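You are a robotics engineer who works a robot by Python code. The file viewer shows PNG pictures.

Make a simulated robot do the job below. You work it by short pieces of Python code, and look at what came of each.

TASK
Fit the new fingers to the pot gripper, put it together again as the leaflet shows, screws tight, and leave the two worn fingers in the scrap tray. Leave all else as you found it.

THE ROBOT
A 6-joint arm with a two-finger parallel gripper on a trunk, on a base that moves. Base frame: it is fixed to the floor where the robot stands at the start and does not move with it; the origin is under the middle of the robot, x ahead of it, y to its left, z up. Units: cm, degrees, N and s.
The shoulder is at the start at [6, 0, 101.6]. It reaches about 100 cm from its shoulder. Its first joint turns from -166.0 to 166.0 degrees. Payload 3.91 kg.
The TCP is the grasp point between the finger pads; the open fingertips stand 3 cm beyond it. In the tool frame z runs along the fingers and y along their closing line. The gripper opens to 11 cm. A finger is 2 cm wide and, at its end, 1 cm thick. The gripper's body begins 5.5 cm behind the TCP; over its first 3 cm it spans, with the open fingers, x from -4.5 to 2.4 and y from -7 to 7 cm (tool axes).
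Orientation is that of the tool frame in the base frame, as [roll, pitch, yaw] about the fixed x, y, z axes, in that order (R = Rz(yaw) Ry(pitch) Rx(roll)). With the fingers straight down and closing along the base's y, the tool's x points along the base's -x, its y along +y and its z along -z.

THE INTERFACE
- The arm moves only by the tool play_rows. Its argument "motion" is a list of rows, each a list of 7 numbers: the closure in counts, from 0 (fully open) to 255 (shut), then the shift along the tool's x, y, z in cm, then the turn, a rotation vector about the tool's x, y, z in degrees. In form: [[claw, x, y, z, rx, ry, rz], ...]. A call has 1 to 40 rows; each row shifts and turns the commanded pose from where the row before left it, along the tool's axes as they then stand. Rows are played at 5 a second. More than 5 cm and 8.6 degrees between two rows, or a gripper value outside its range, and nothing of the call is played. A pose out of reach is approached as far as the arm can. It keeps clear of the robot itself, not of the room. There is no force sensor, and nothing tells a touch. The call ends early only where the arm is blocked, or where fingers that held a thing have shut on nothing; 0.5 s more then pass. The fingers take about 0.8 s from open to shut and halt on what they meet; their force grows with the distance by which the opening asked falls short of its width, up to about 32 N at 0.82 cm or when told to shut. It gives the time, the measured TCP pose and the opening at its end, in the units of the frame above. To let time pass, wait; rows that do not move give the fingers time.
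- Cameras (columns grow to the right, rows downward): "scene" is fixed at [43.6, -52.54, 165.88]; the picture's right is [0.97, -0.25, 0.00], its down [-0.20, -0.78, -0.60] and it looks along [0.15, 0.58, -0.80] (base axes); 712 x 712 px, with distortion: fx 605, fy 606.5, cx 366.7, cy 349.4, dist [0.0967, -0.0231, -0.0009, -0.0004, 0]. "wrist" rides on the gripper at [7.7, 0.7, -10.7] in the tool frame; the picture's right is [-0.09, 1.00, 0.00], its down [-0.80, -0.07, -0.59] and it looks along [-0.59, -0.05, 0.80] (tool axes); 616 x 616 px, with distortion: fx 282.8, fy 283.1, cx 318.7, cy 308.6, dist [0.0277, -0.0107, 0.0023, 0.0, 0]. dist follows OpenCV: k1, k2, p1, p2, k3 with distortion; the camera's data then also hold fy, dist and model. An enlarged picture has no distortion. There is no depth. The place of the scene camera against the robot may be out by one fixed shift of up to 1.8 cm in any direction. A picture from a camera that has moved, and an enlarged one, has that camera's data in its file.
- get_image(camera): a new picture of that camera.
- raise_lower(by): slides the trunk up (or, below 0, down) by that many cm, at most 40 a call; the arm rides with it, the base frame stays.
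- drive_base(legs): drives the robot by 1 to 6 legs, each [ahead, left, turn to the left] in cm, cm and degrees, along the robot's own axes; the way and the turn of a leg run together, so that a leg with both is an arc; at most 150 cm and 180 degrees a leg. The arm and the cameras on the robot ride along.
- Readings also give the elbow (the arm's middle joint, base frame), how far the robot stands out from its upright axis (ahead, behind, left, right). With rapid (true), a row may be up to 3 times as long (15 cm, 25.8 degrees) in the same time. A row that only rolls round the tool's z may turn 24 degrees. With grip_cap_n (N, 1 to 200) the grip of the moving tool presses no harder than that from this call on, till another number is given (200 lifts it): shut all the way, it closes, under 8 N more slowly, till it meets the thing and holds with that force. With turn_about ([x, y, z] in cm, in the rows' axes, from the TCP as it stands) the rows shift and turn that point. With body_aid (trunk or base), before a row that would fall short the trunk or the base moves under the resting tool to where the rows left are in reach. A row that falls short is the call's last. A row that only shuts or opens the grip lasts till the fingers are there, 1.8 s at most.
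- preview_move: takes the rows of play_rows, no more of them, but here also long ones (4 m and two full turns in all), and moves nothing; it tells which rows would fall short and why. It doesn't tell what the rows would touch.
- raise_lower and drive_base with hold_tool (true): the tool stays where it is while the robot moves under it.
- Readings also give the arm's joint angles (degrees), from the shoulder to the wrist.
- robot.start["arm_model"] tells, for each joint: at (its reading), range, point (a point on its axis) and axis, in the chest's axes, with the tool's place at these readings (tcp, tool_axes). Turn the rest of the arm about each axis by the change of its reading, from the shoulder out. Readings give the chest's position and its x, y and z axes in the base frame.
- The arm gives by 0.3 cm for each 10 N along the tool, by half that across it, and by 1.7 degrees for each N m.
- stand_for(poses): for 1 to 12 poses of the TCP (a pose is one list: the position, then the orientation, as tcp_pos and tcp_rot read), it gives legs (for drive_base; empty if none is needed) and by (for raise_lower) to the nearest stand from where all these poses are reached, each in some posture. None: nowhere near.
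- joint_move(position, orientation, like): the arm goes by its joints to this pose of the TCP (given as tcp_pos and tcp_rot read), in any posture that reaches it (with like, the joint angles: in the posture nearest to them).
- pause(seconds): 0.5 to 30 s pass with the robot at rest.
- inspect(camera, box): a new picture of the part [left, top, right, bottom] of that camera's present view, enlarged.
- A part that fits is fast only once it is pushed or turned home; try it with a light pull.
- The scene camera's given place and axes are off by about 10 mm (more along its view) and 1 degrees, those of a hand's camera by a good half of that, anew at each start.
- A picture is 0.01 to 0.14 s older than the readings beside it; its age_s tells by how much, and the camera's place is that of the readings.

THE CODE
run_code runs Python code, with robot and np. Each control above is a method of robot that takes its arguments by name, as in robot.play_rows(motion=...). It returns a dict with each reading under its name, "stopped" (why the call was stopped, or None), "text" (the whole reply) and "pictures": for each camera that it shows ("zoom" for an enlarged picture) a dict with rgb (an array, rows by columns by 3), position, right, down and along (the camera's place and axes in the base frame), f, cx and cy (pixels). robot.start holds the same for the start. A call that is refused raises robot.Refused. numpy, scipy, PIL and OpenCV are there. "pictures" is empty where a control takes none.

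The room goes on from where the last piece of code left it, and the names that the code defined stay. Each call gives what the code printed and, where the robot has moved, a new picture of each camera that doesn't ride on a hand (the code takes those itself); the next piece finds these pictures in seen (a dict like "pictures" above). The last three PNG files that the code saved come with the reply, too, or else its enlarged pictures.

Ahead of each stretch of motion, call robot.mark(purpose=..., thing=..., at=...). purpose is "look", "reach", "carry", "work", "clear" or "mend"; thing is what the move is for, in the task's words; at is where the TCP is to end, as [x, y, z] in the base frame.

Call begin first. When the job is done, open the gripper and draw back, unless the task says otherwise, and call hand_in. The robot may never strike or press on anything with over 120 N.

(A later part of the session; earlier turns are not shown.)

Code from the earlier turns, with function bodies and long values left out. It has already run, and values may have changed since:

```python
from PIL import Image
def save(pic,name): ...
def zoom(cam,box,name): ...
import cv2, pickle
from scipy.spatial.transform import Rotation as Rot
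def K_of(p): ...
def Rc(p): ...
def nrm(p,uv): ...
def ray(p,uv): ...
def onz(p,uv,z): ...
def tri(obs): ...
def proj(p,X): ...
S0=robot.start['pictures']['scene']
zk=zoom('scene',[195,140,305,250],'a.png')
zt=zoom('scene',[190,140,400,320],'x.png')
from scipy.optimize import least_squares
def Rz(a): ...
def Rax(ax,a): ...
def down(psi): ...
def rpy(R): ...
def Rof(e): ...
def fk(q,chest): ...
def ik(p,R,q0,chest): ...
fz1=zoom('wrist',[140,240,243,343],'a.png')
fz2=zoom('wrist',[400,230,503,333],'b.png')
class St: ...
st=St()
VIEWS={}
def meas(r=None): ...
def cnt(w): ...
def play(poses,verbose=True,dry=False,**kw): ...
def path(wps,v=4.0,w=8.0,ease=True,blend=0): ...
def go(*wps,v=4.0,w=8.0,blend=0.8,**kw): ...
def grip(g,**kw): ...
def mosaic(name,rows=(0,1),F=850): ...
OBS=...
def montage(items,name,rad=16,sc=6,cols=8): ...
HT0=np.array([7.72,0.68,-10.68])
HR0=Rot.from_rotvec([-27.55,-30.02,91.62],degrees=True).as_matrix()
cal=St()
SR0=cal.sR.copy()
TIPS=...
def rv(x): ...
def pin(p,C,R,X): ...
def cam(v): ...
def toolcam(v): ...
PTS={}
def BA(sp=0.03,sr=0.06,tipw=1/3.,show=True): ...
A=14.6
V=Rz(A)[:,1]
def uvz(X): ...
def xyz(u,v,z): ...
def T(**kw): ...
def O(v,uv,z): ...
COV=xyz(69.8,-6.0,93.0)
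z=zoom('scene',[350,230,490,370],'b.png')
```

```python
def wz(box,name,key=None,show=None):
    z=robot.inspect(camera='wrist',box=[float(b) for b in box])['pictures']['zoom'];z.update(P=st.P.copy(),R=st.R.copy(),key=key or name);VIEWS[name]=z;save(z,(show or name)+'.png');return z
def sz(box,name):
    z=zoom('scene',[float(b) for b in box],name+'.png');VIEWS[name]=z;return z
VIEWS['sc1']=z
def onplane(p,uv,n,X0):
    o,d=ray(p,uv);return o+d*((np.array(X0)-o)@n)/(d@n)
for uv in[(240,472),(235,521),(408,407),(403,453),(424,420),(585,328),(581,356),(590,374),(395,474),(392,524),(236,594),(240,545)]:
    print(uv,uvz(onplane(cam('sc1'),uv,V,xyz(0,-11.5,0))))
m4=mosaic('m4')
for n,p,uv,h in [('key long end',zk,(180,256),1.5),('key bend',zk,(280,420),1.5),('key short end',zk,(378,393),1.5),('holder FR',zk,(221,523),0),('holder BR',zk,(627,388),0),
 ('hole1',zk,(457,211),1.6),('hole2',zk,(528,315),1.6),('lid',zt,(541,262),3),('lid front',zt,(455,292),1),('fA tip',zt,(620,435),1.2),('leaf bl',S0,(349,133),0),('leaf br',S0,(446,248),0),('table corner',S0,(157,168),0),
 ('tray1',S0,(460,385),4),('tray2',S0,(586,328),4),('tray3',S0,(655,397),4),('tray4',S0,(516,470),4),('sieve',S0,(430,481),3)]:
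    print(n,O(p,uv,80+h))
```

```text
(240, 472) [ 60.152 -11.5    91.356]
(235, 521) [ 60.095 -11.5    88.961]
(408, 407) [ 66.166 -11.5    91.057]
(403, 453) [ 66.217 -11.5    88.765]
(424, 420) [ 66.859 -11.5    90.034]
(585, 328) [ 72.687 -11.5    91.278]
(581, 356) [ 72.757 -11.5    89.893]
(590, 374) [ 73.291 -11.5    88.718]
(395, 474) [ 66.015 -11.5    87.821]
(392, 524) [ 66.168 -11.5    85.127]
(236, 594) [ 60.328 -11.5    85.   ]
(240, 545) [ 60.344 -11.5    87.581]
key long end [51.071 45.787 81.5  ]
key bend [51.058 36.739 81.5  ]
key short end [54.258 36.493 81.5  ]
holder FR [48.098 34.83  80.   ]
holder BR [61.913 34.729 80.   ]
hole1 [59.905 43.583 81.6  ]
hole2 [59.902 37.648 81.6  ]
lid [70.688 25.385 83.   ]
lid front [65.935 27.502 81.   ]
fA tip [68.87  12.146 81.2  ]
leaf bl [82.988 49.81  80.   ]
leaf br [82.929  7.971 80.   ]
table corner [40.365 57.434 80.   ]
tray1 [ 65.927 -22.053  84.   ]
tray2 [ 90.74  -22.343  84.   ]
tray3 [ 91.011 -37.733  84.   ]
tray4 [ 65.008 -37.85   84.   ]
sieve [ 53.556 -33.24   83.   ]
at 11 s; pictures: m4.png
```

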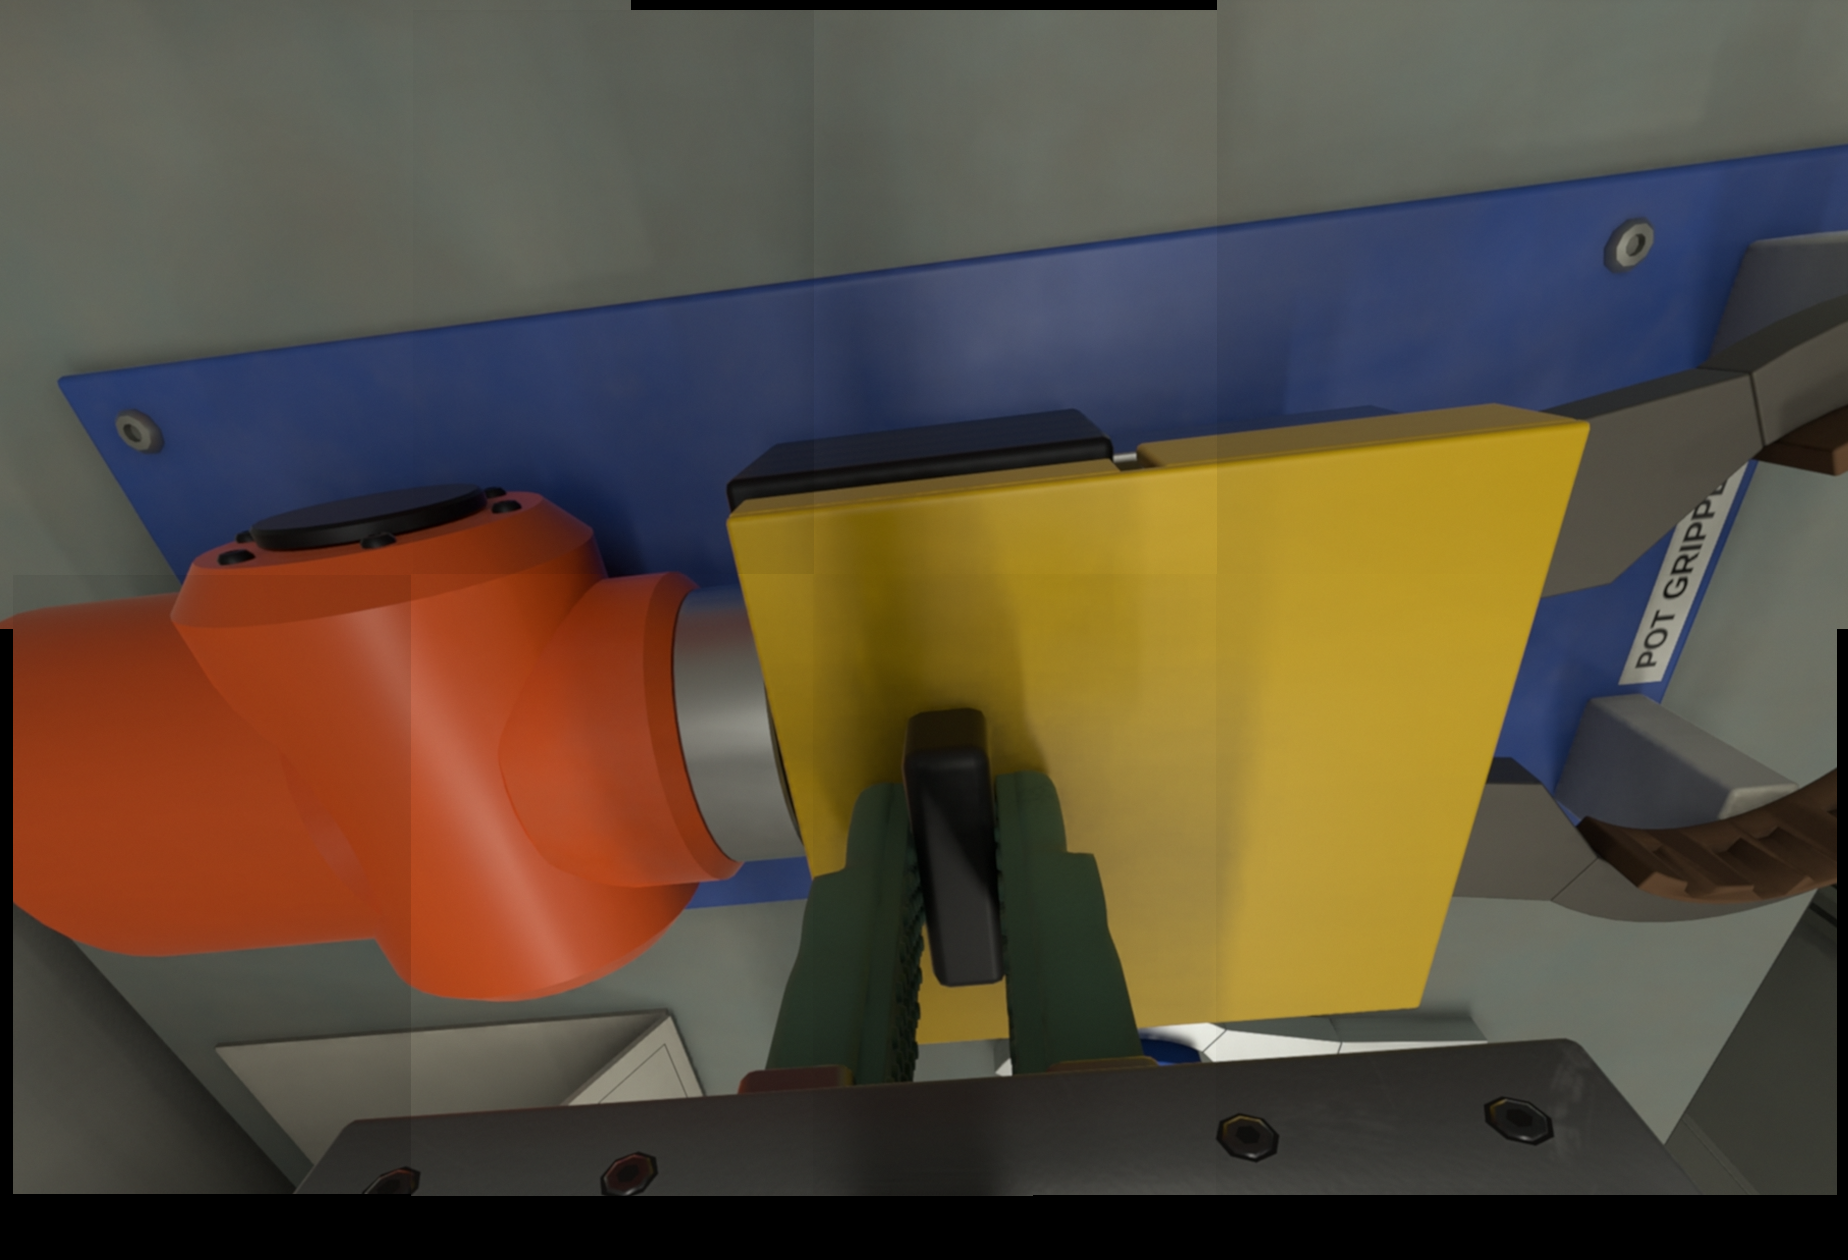

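```python
RCOV=Rax(V,9.3)@down(A+90);PCOV=xyz(59.5,25.0,85.05)
robot.mark(purpose='carry',thing='cover of the pot gripper',at=PCOV.tolist())
go((xyz(69.8,-6,97.5),None,None),(xyz(64,9,97),Rax(V,4)@down(A+90),None),(xyz(59.5,25,91),RCOV,None),(PCOV+[0,0,1.0],None,None),blend=0.7)
m5=mosaic('m5');z=sz([225,170,385,330],'sc2')
```

```text
t 13.7 cmd [51.277 39.191 86.05 ] err [-0.167 -0.011 -0.02 ] rot [-0.097 -0.025 -0.2  ] w 1.34 q [-44.0, 45.9, 0.0, 87.4, 5.6, 54.9, -64.0] chest 101.7
at 14 s; pictures: scene, m5.png, sc2.png
```

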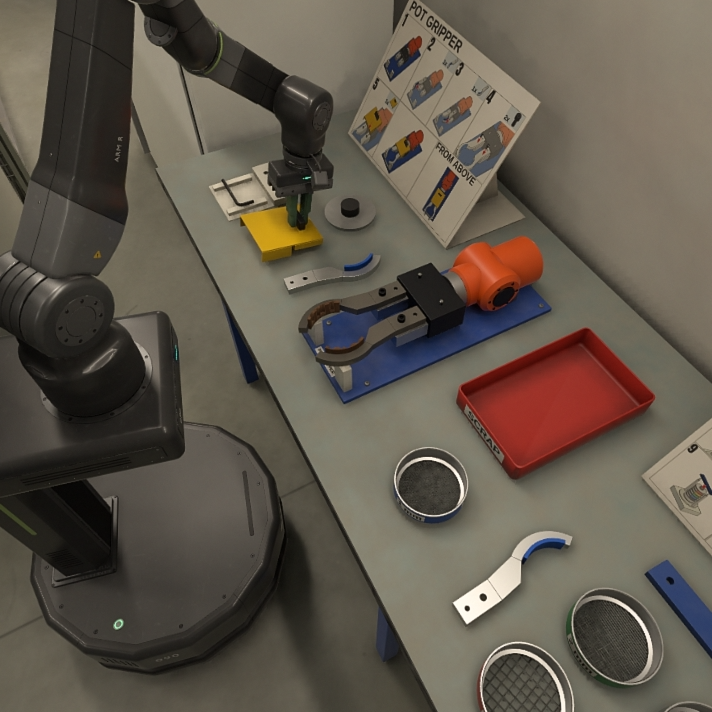

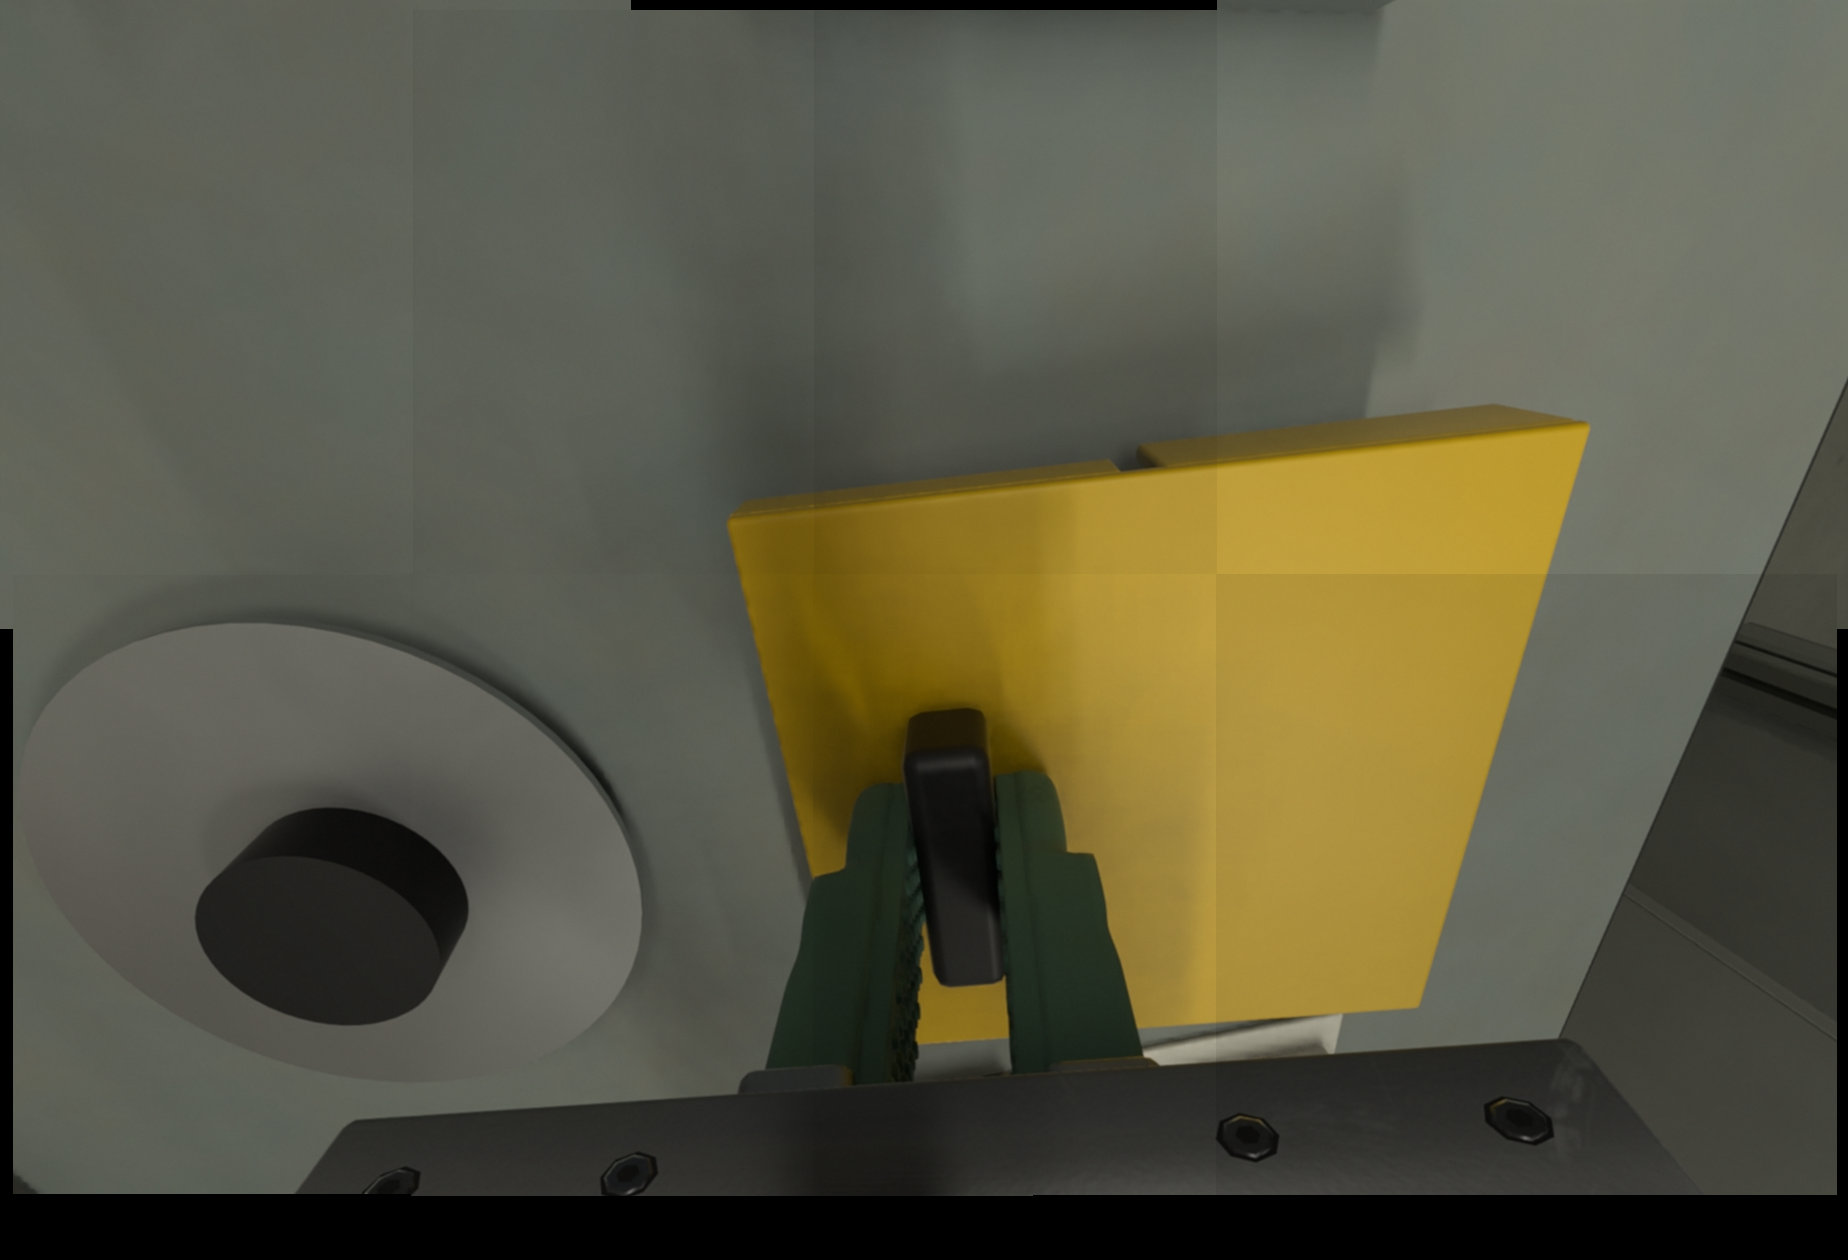

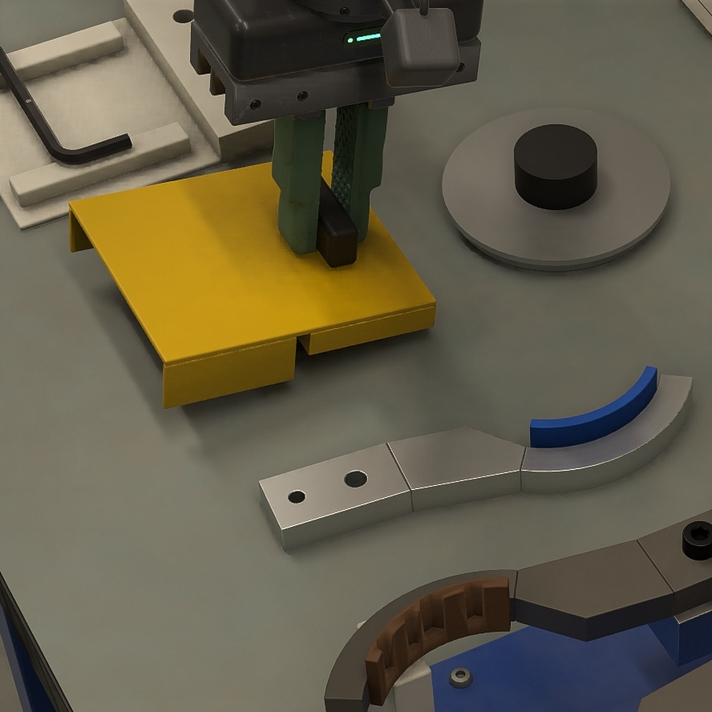

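```python
go((PCOV,None,None),v=0.7)
robot.mark(purpose='clear',thing='cover of the pot gripper',at=(PCOV+[0,0,5]).tolist())
grip(cnt(3.2))
m6=mosaic('m6');z=sz([345,245,463,363],'sc3')
c=Image.fromarray(z['rgb']).crop((170,220,430,480)).resize((1040,1040),Image.BICUBIC);c=Image.fromarray((255*(np.array(c)/255.)**0.55).astype(np.uint8));c.save('a.png')
```

```text
t 14.6 cmd [51.277 39.191 85.05 ] err [-0.347  0.099  0.12 ] rot [-0.097 -0.025 -0.2  ] w 1.34 q [-44.0, 47.0, 0.0, 87.4, 5.6, 53.9, -64.1] chest 101.7  
t 15.4 cmd [51.277 39.191 85.05 ] err [-0.117  0.089 -0.02 ] rot [-0.122  0.072 -0.2  ] w 3.23 q [-44.0, 47.1, 0.0, 87.3, 5.6, 53.9, -64.1] chest 101.7
at 15 s; pictures: scene, m6.png, sc3.png, a.png
```

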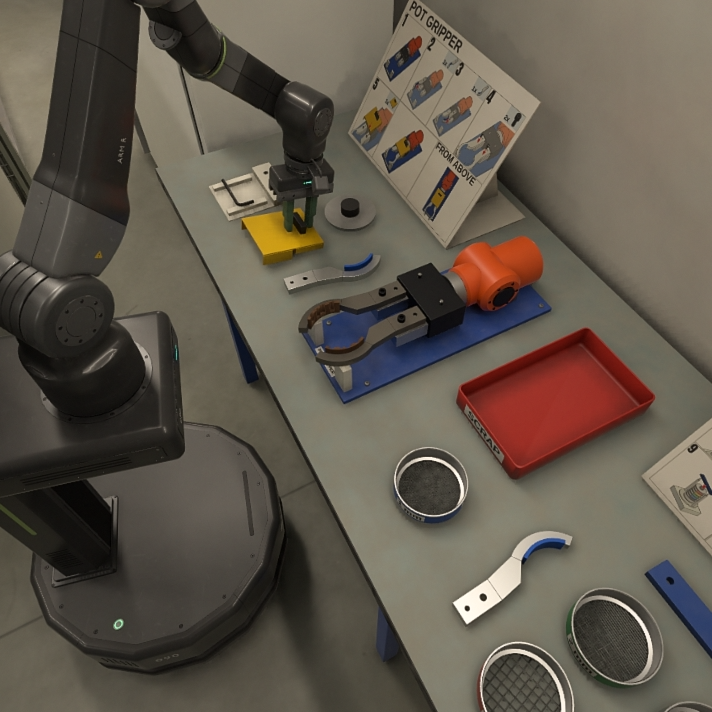

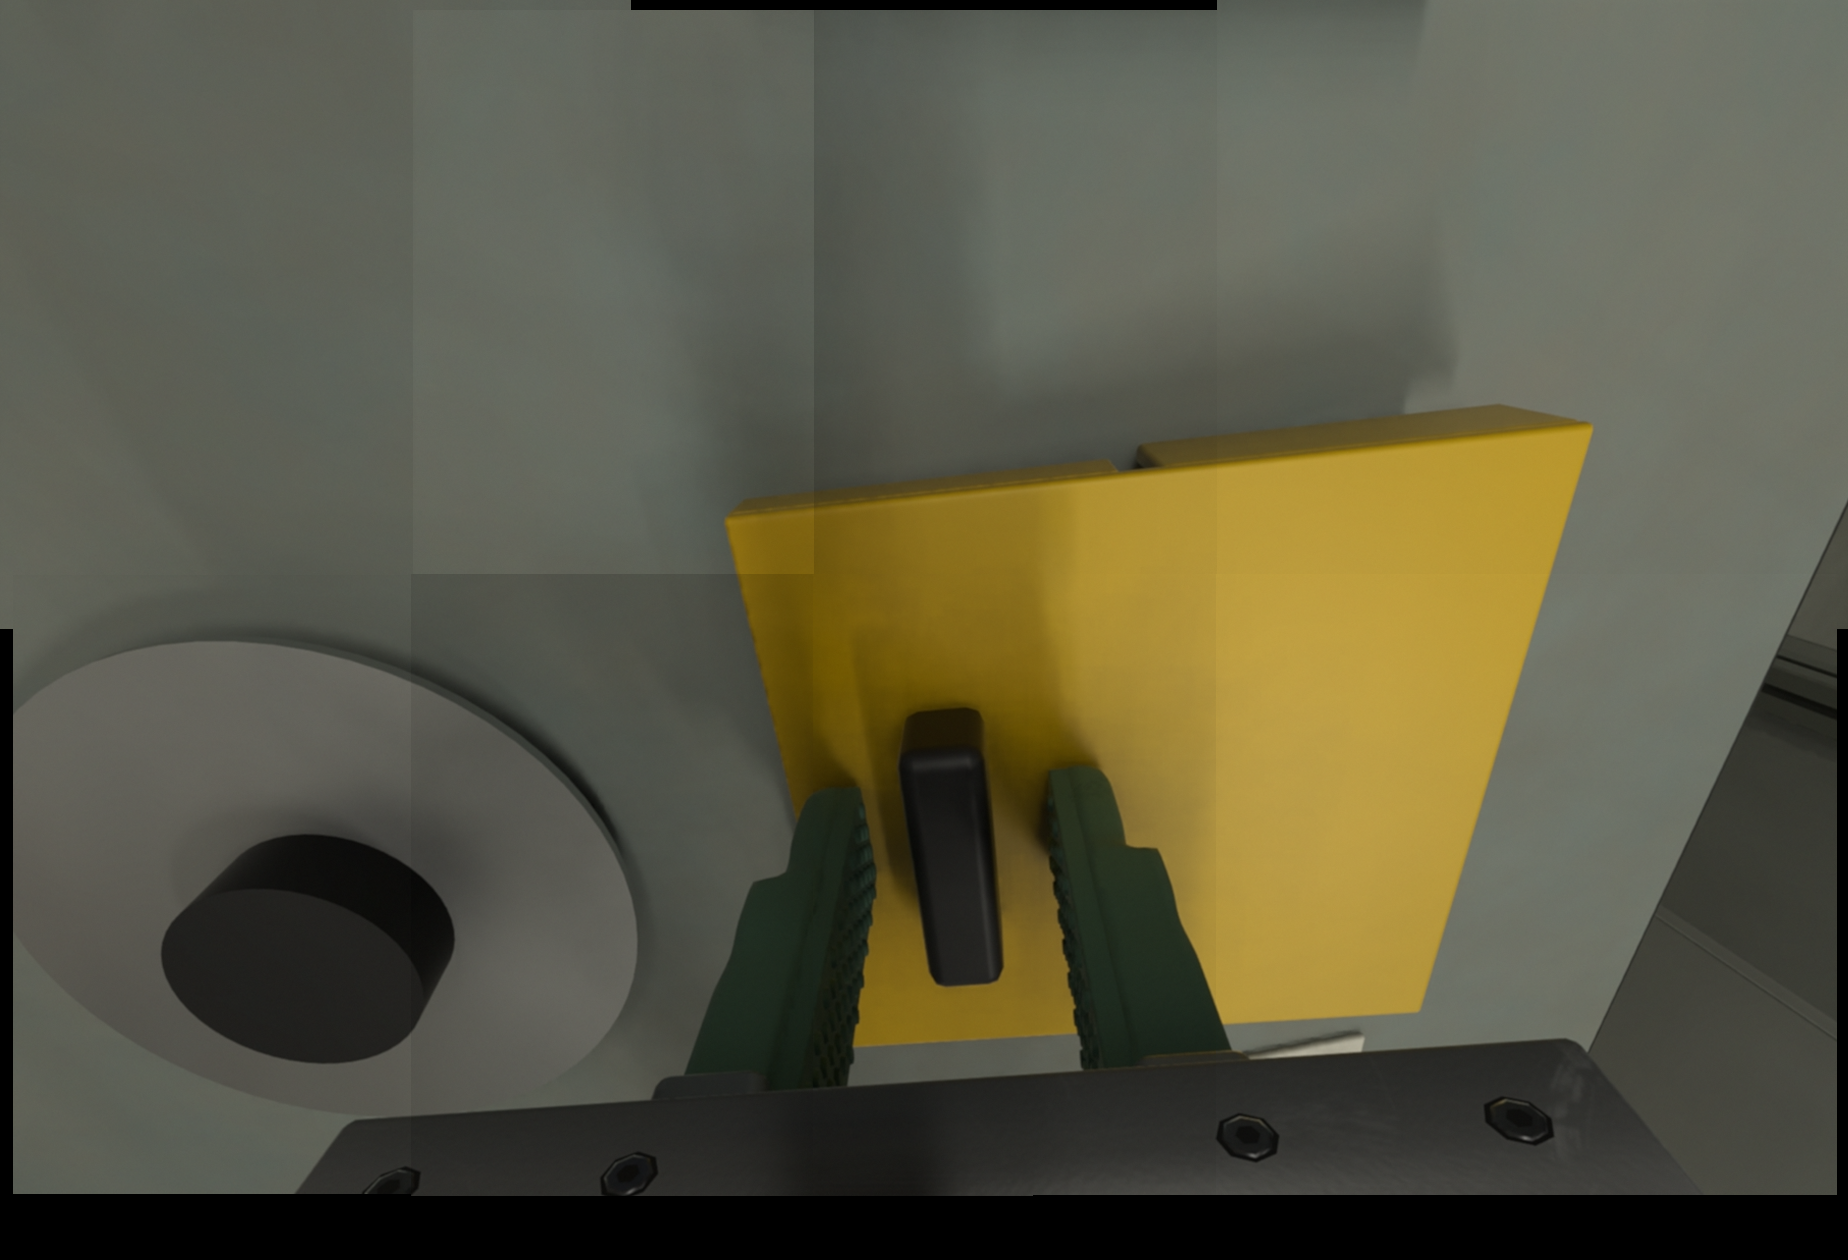

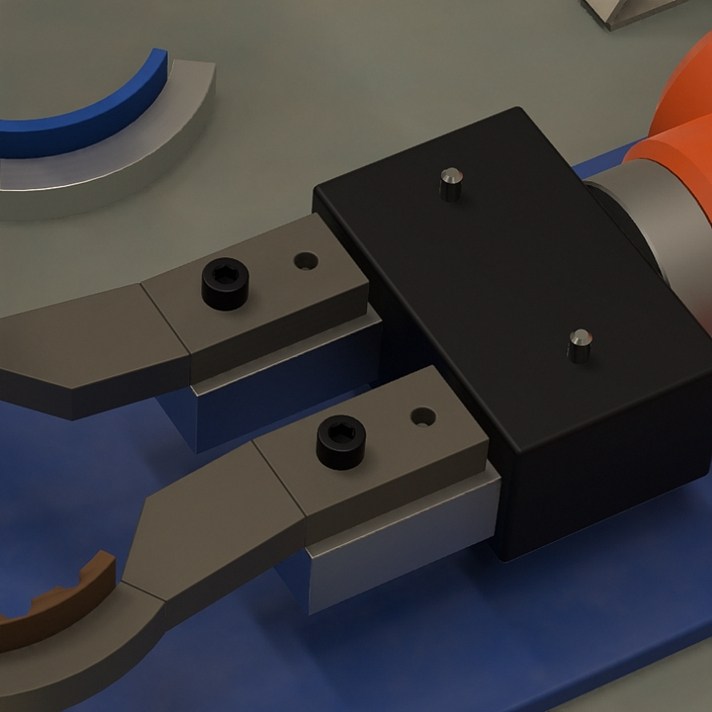

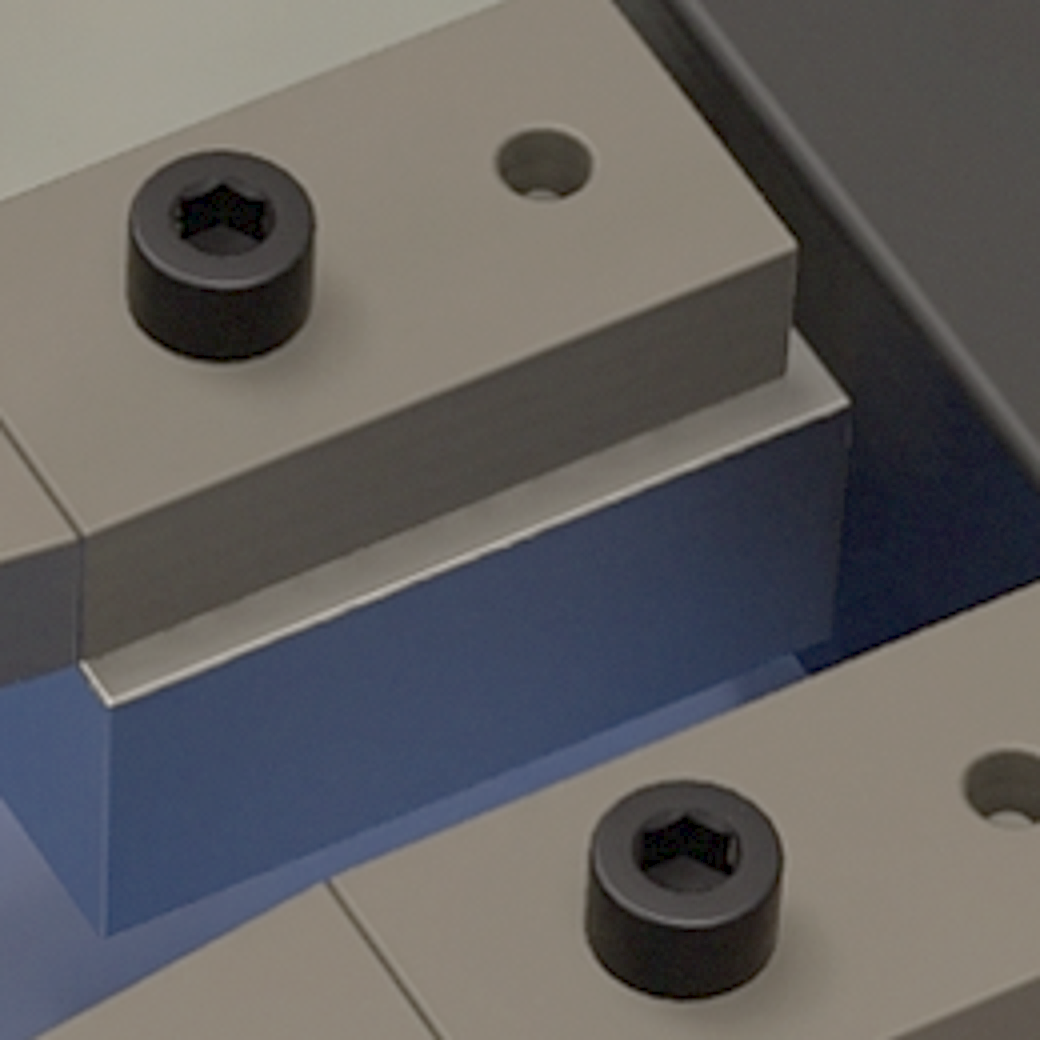

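```python
def avgz(camname,box,name,n=4,key=None):
    zs=[robot.inspect(camera=camname,box=[float(b) for b in box])['pictures']['zoom'] for _ in range(n)]
    z=zs[0];z['fl']=np.mean([q['rgb'] for q in zs],0).astype(np.float32);z['rgb']=z['fl'].round().astype(np.uint8)
    if camname=='wrist': z.update(P=st.P.copy(),R=st.R.copy(),key=key or name)
    VIEWS[name]=z;return z
def ortho(v,c,half=1.0,N=400,gam=0.6,norm=True):
    """top view on plane z=c[2] about uvz point c; right=+u, up=+v"""
    p=cam(v);a=(np.arange(N)-N/2)/(N/2)*half;uu,vv=np.meshgrid(c[0]+a,c[1]-a)
    X=np.stack([uu,vv,np.full_like(uu,c[2])],-1)@Rz(A).T;q=(X-p['position'])@Rc(p)
    im=cv2.remap(p.get('fl',p['rgb']).astype(np.float32),(p['f']*q[...,0]/q[...,2]+p['cx']).astype(np.float32),(p['f']*q[...,1]/q[...,2]+p['cy']).astype(np.float32),cv2.INTER_CUBIC)
    top=255 if norm is True else norm
    return (255*np.clip(im/top,0,1)**gam).astype(np.uint8)
avgz('scene',[345,245,463,363],'sc3',6)
for n,uv,z in[('L screw',(225.3,274.6),89),('R screw',(341,432.7),89),('L pin',(306,260.6),88.2),('R pin',(423,417),88.2),('L j',(191,353),88.2),('L j',(140,284),88.2),('L e',(369,281),88.2),('R j',(251,439),88.2),('R j',(306,516),88.2),('R e',(488,439),88.2),('R e',(432,366),88.2)]: print(n,O('sc3',uv,z))
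SL=O('sc3',(225.3,274.6),89);SRt=O('sc3',(341,432.7),89)
Image.fromarray(np.hstack([ortho('sc3',SL,norm=60,N=600),ortho('sc3',SRt,norm=60,N=600)])).save('a.png')
z=avgz('scene',[180,135,298,253],'sk2',5)
Image.fromarray((255*np.clip(cv2.resize(z['fl'][250:480,230:470],None,fx=4.5,fy=4.5,interpolation=cv2.INTER_CUBIC)/200,0,1)**0.55).astype(np.uint8)).save('b.png')
```

```text
L screw [62.43  -2.789 89.   ]
R screw [62.434 -9.15  89.   ]
L pin [65.039 -2.774 88.2  ]
R pin [65.03  -9.168 88.2  ]
L j [60.575 -4.24  88.2  ]
L j [60.528 -1.369 88.2  ]
L e [66.212 -4.254 88.2  ]
R j [60.547 -7.658 88.2  ]
R j [ 60.553 -10.633  88.2  ]
R e [ 66.184 -10.646  88.2  ]
R e [66.172 -7.732 88.2  ]
at 15 s; pictures: a.png, b.png
```

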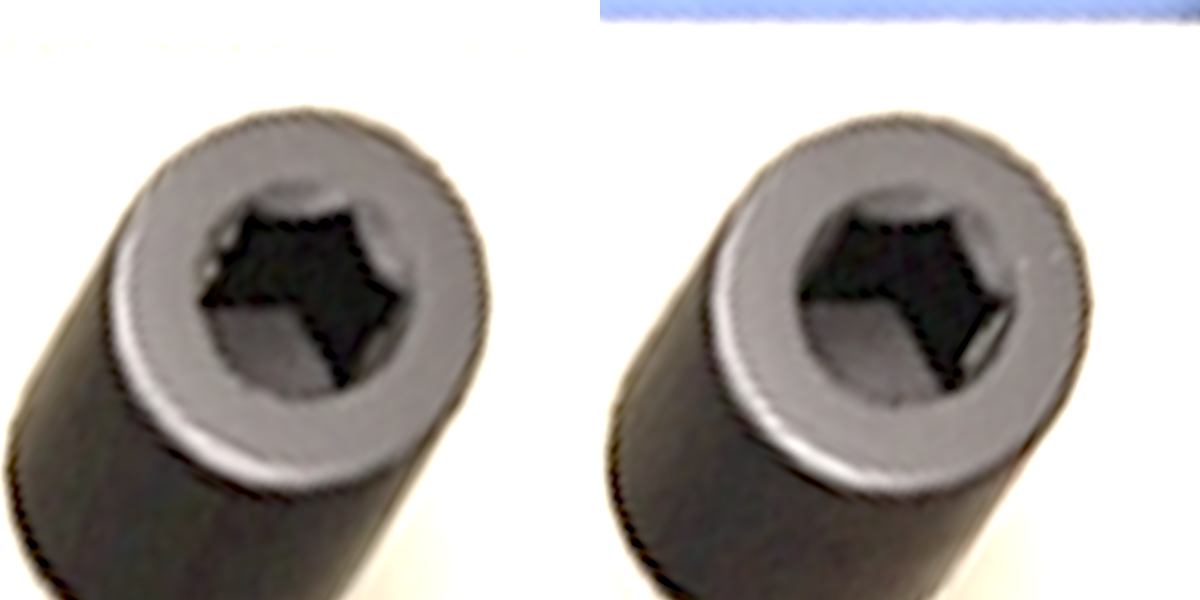

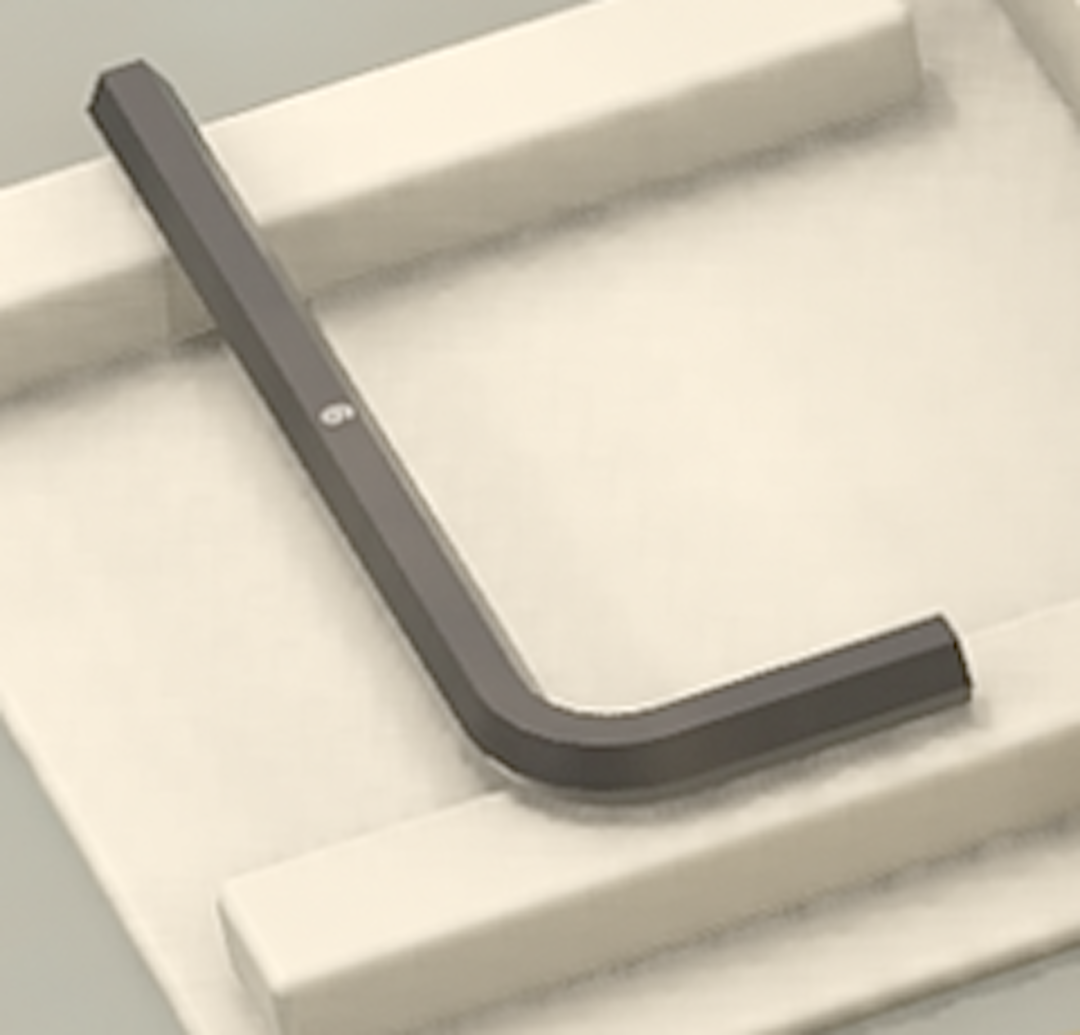

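```python
CH=np.array([8,10,101.6])
RKEY=Rax(V,-30)@down(A+90)
def Ruse(e): return Rz(e-90)@Rax(V,90)@RKEY
kt=np.array([6.0,0,2.55])+3.2*np.array([0,-.866,.5])
q=np.array(st.r['joint angles'])
q,_=ik(xyz(51.07,42.5,81.5)-RKEY[:,2]*2.55,RKEY,q,CH);print('pick',q)
for s in (SL,SRt):
    qq=np.array([-30,50,0,70,-30,80,-100.])
    for e in range(105,275,15):
        R=Ruse(e);p=xyz(*s)-[0,0,.4]-R@kt;qq,err=ik(p,R,qq,CH);print(e,uvz(p),qq,round(err,2),uvz(fk(qq,CH)[2][5]))
robot.mark(purpose='reach',thing='hex key',at=(xyz(51.07,42.5,81.5)-RKEY[:,2]*2.55).tolist())
go((PCOV-RCOV[:,2]*3.5,None,None),(xyz(55.5,37,92),Rax(V,-8)@down(A+90),None))
m7=mosaic('m7')
```

```text
pick [-73.34   47.565   0.    110.32  -78.709  25.788  42.484]
105 [63.01   3.578 93.075] [-22.101  62.154   0.     60.267  -7.267 117.181 -97.153] 0.0 [ 80.164   8.171 103.318]
120 [61.343  3.512 93.075] [ -26.246   59.065    0.      69.121  -16.803  109.686 -105.282] 0.0 [ 76.723  12.386 103.319]
135 [59.749  3.015 93.075] [ -29.905   55.486    0.      79.054  -25.851  100.672 -111.1  ] 0.0 [ 72.309  15.568 103.319]
150 [58.338  2.124 93.075] [ -32.829   51.669    0.      89.68   -35.2     90.711 -114.628] 0.0 [ 67.221  17.499 103.319]
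165 [57.206  0.897 93.075] [ -34.55    47.846    0.     100.668  -46.016   80.33  -115.771] 0.0 [ 61.807  18.048 103.319]
180 [56.43  -0.58  93.075] [ -34.199   44.246    0.     111.612  -60.043   70.227 -114.19 ] 0.0 [ 56.436  17.176 103.319]
195 [56.063 -2.209 93.075] [ -30.221   41.113    0.     121.725  -79.732   61.584 -109.605] 0.0 [ 51.472  14.945 103.319]
210 [56.13  -3.876 93.075] [ -20.757   38.718    0.     129.409 -106.83    55.792 -103.136] 0.0 [ 47.255  11.504 103.319]
225 [56.626 -5.47  93.075] [  -6.234   37.215    0.     132.675 -139.101   52.048  -97.598] 0.0 [ 44.072   7.089 103.318]
240 [57.518 -6.881 93.075] [   8.728   36.158    0.     130.492 -172.087   46.711  -92.058] 0.0 [ 42.141   2.    103.318]
255 [58.744 -8.013 93.075] [  18.568   35.195    0.     123.321 -204.917   39.92   -79.676] 0.0 [ 41.592  -3.416 103.318]
270 [60.222 -8.789 93.075] [  21.852   35.358    0.     114.008 -236.243   38.261  -60.643] 0.0 [ 42.464  -8.79  103.318]
105 [63.014 -2.783 93.075] [ -16.317   62.399    0.      60.764  -12.716  115.605 -102.354] 0.0 [ 80.168   1.809 103.319]
120 [61.347 -2.85  93.075] [ -20.103   58.849    0.      70.578  -22.013  106.923 -109.602] 0.0 [ 76.727   6.025 103.319]
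135 [59.753 -3.346 93.075] [ -23.294   54.948    0.      81.212  -31.074   97.035 -114.451] 0.0 [ 72.313   9.206 103.319]
150 [58.342 -4.238 93.075] [ -25.554   50.943    0.      92.303  -40.902   86.478 -116.962] 0.0 [ 67.225  11.137 103.32 ]
165 [57.21  -5.464 93.075] [ -26.268   47.061    0.     103.503  -52.912   75.812 -116.968] 0.0 [ 61.811  11.686 103.32 ]
180 [56.434 -6.942 93.075] [ -24.324   43.532    0.     114.266  -69.159   65.891 -114.101] 0.0 [ 56.439  10.815 103.319]
195 [56.067 -8.57  93.075] [ -18.015   40.605    0.     123.463  -92.001   58.035 -108.482] 0.0 [ 51.476   8.583 103.319]
210 [ 56.134 -10.238  93.075] [  -6.327   38.524    0.     129.198 -121.567   52.881 -102.068] 0.0 [ 47.259   5.143 103.319]
225 [ 56.63  -11.831  93.075] [   8.344   37.227    0.     129.855 -154.139   48.126  -96.436] 0.0 [ 44.076   0.728 103.318]
240 [ 57.522 -13.242  93.075] [  20.743   36.223    0.     125.068 -187.04    41.351  -87.351] 0.0 [ 42.144  -4.361 103.318]
255 [ 58.748 -14.374  93.075] [  26.888   35.756    0.     116.323 -220.652   36.392  -69.312] 0.0 [ 41.596  -9.778 103.318]
270 [ 60.226 -15.15   93.075] [  28.245   36.973    0.     107.226 -249.355   39.02   -50.723] 0.0 [ 42.468 -15.152 103.318]
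t 17.8 cmd [44.381 49.795 92.   ] err [-0.141 -0.095  0.1  ] rot [-0.172  0.265 -0.2  ] w 3.22 q [-62.4, 37.6, 0.0, 92.4, -8.1, 44.9, -36.5] chest 101.7
at 18 s; pictures: scene, m7.png
```

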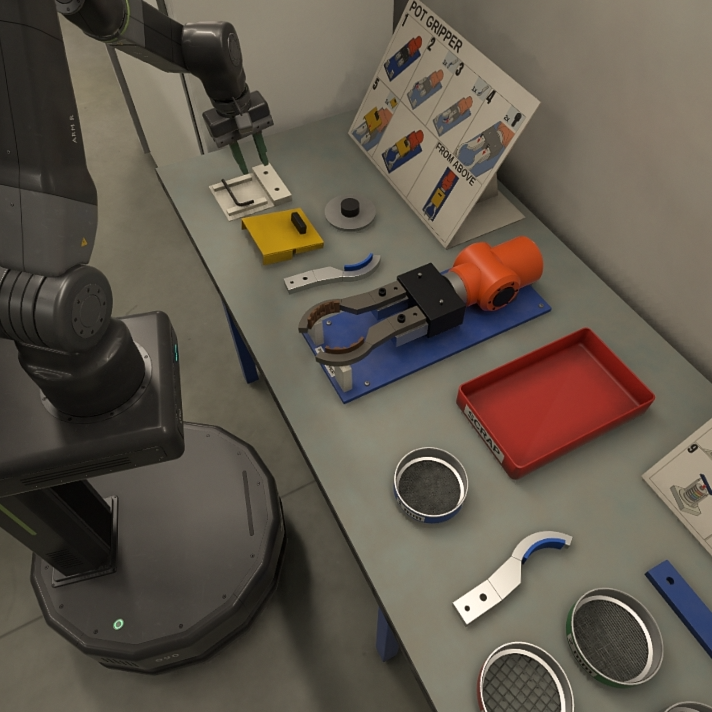

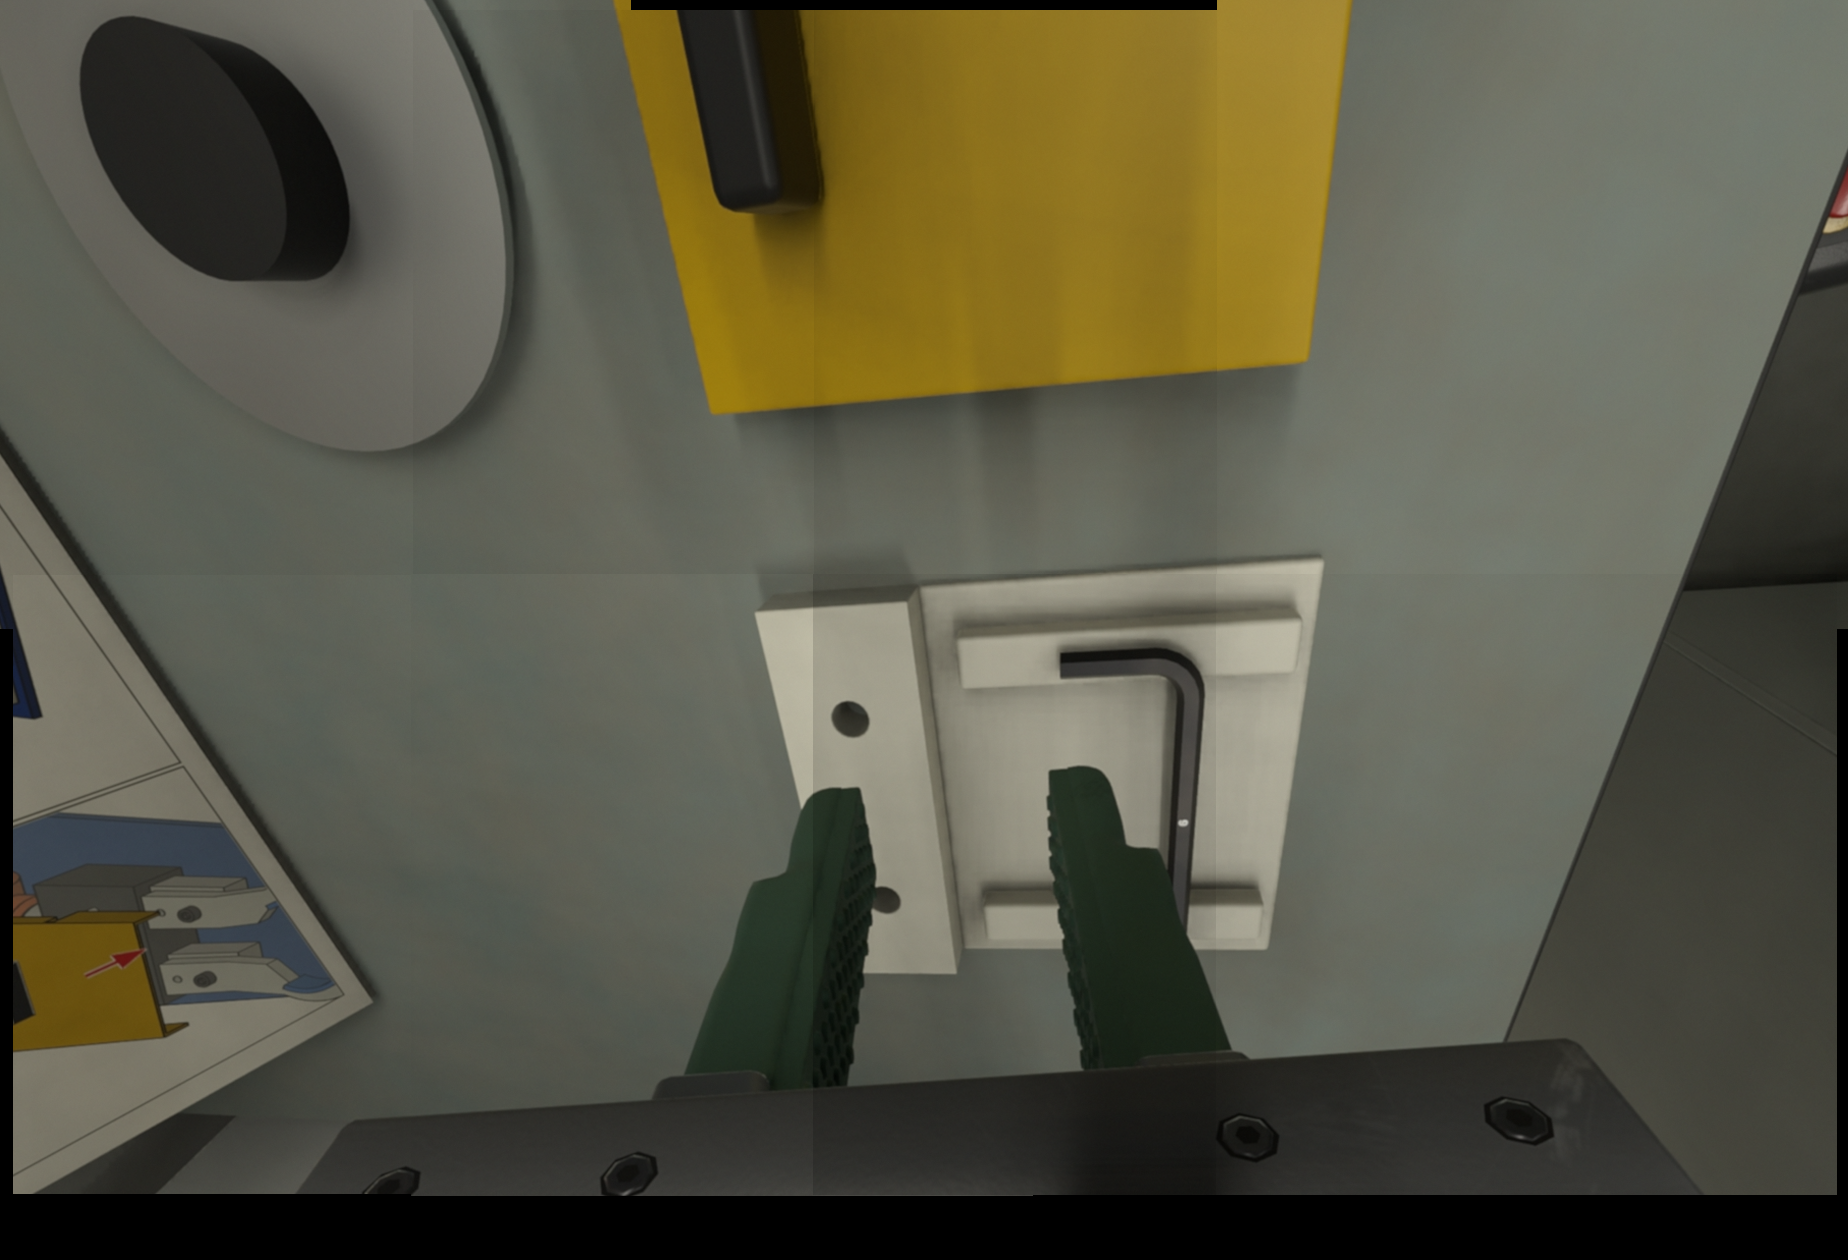

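```python
print(T(m7=(1183,823),zk=(231,335.5)),T(m7=(850.5,719),zk=(528,315)),T(m7=(1323,560),zk=(221,520)),O('m7',(1183,823),81.8),O('m7',(1230,887),80.3))
KG=xyz(51.0,42.4,81.5)
go((KG-RKEY[:,2]*6.0,RKEY,cnt(1.8)))
m8=mosaic('m8')
k8=avgz('wrist',[255,140,385,270],'k8',2,key='m8');save(k8,'a.png')
z=sz([180,135,298,253],'sk3')
```

```text
(array([51.159, 41.435, 81.383]), [0.013, 0.013]) (array([60.079, 38.145, 81.185]), [0.017, 0.017]) (array([48.164, 35.145, 79.852]), [0.022, 0.022]) [51.191 41.203 81.8  ] [49.531 44.312 80.3  ]
t 19.2 cmd [35.762 53.13  86.696] err [-0.072 -0.04   0.074] rot [-0.269  0.24  -0.001] w 1.98 q [-76.7, 42.7, 0.0, 111.8, -69.7, 27.9, 35.7] chest 101.62
at 19 s; pictures: scene, m8.png, a.png, sk3.png
```

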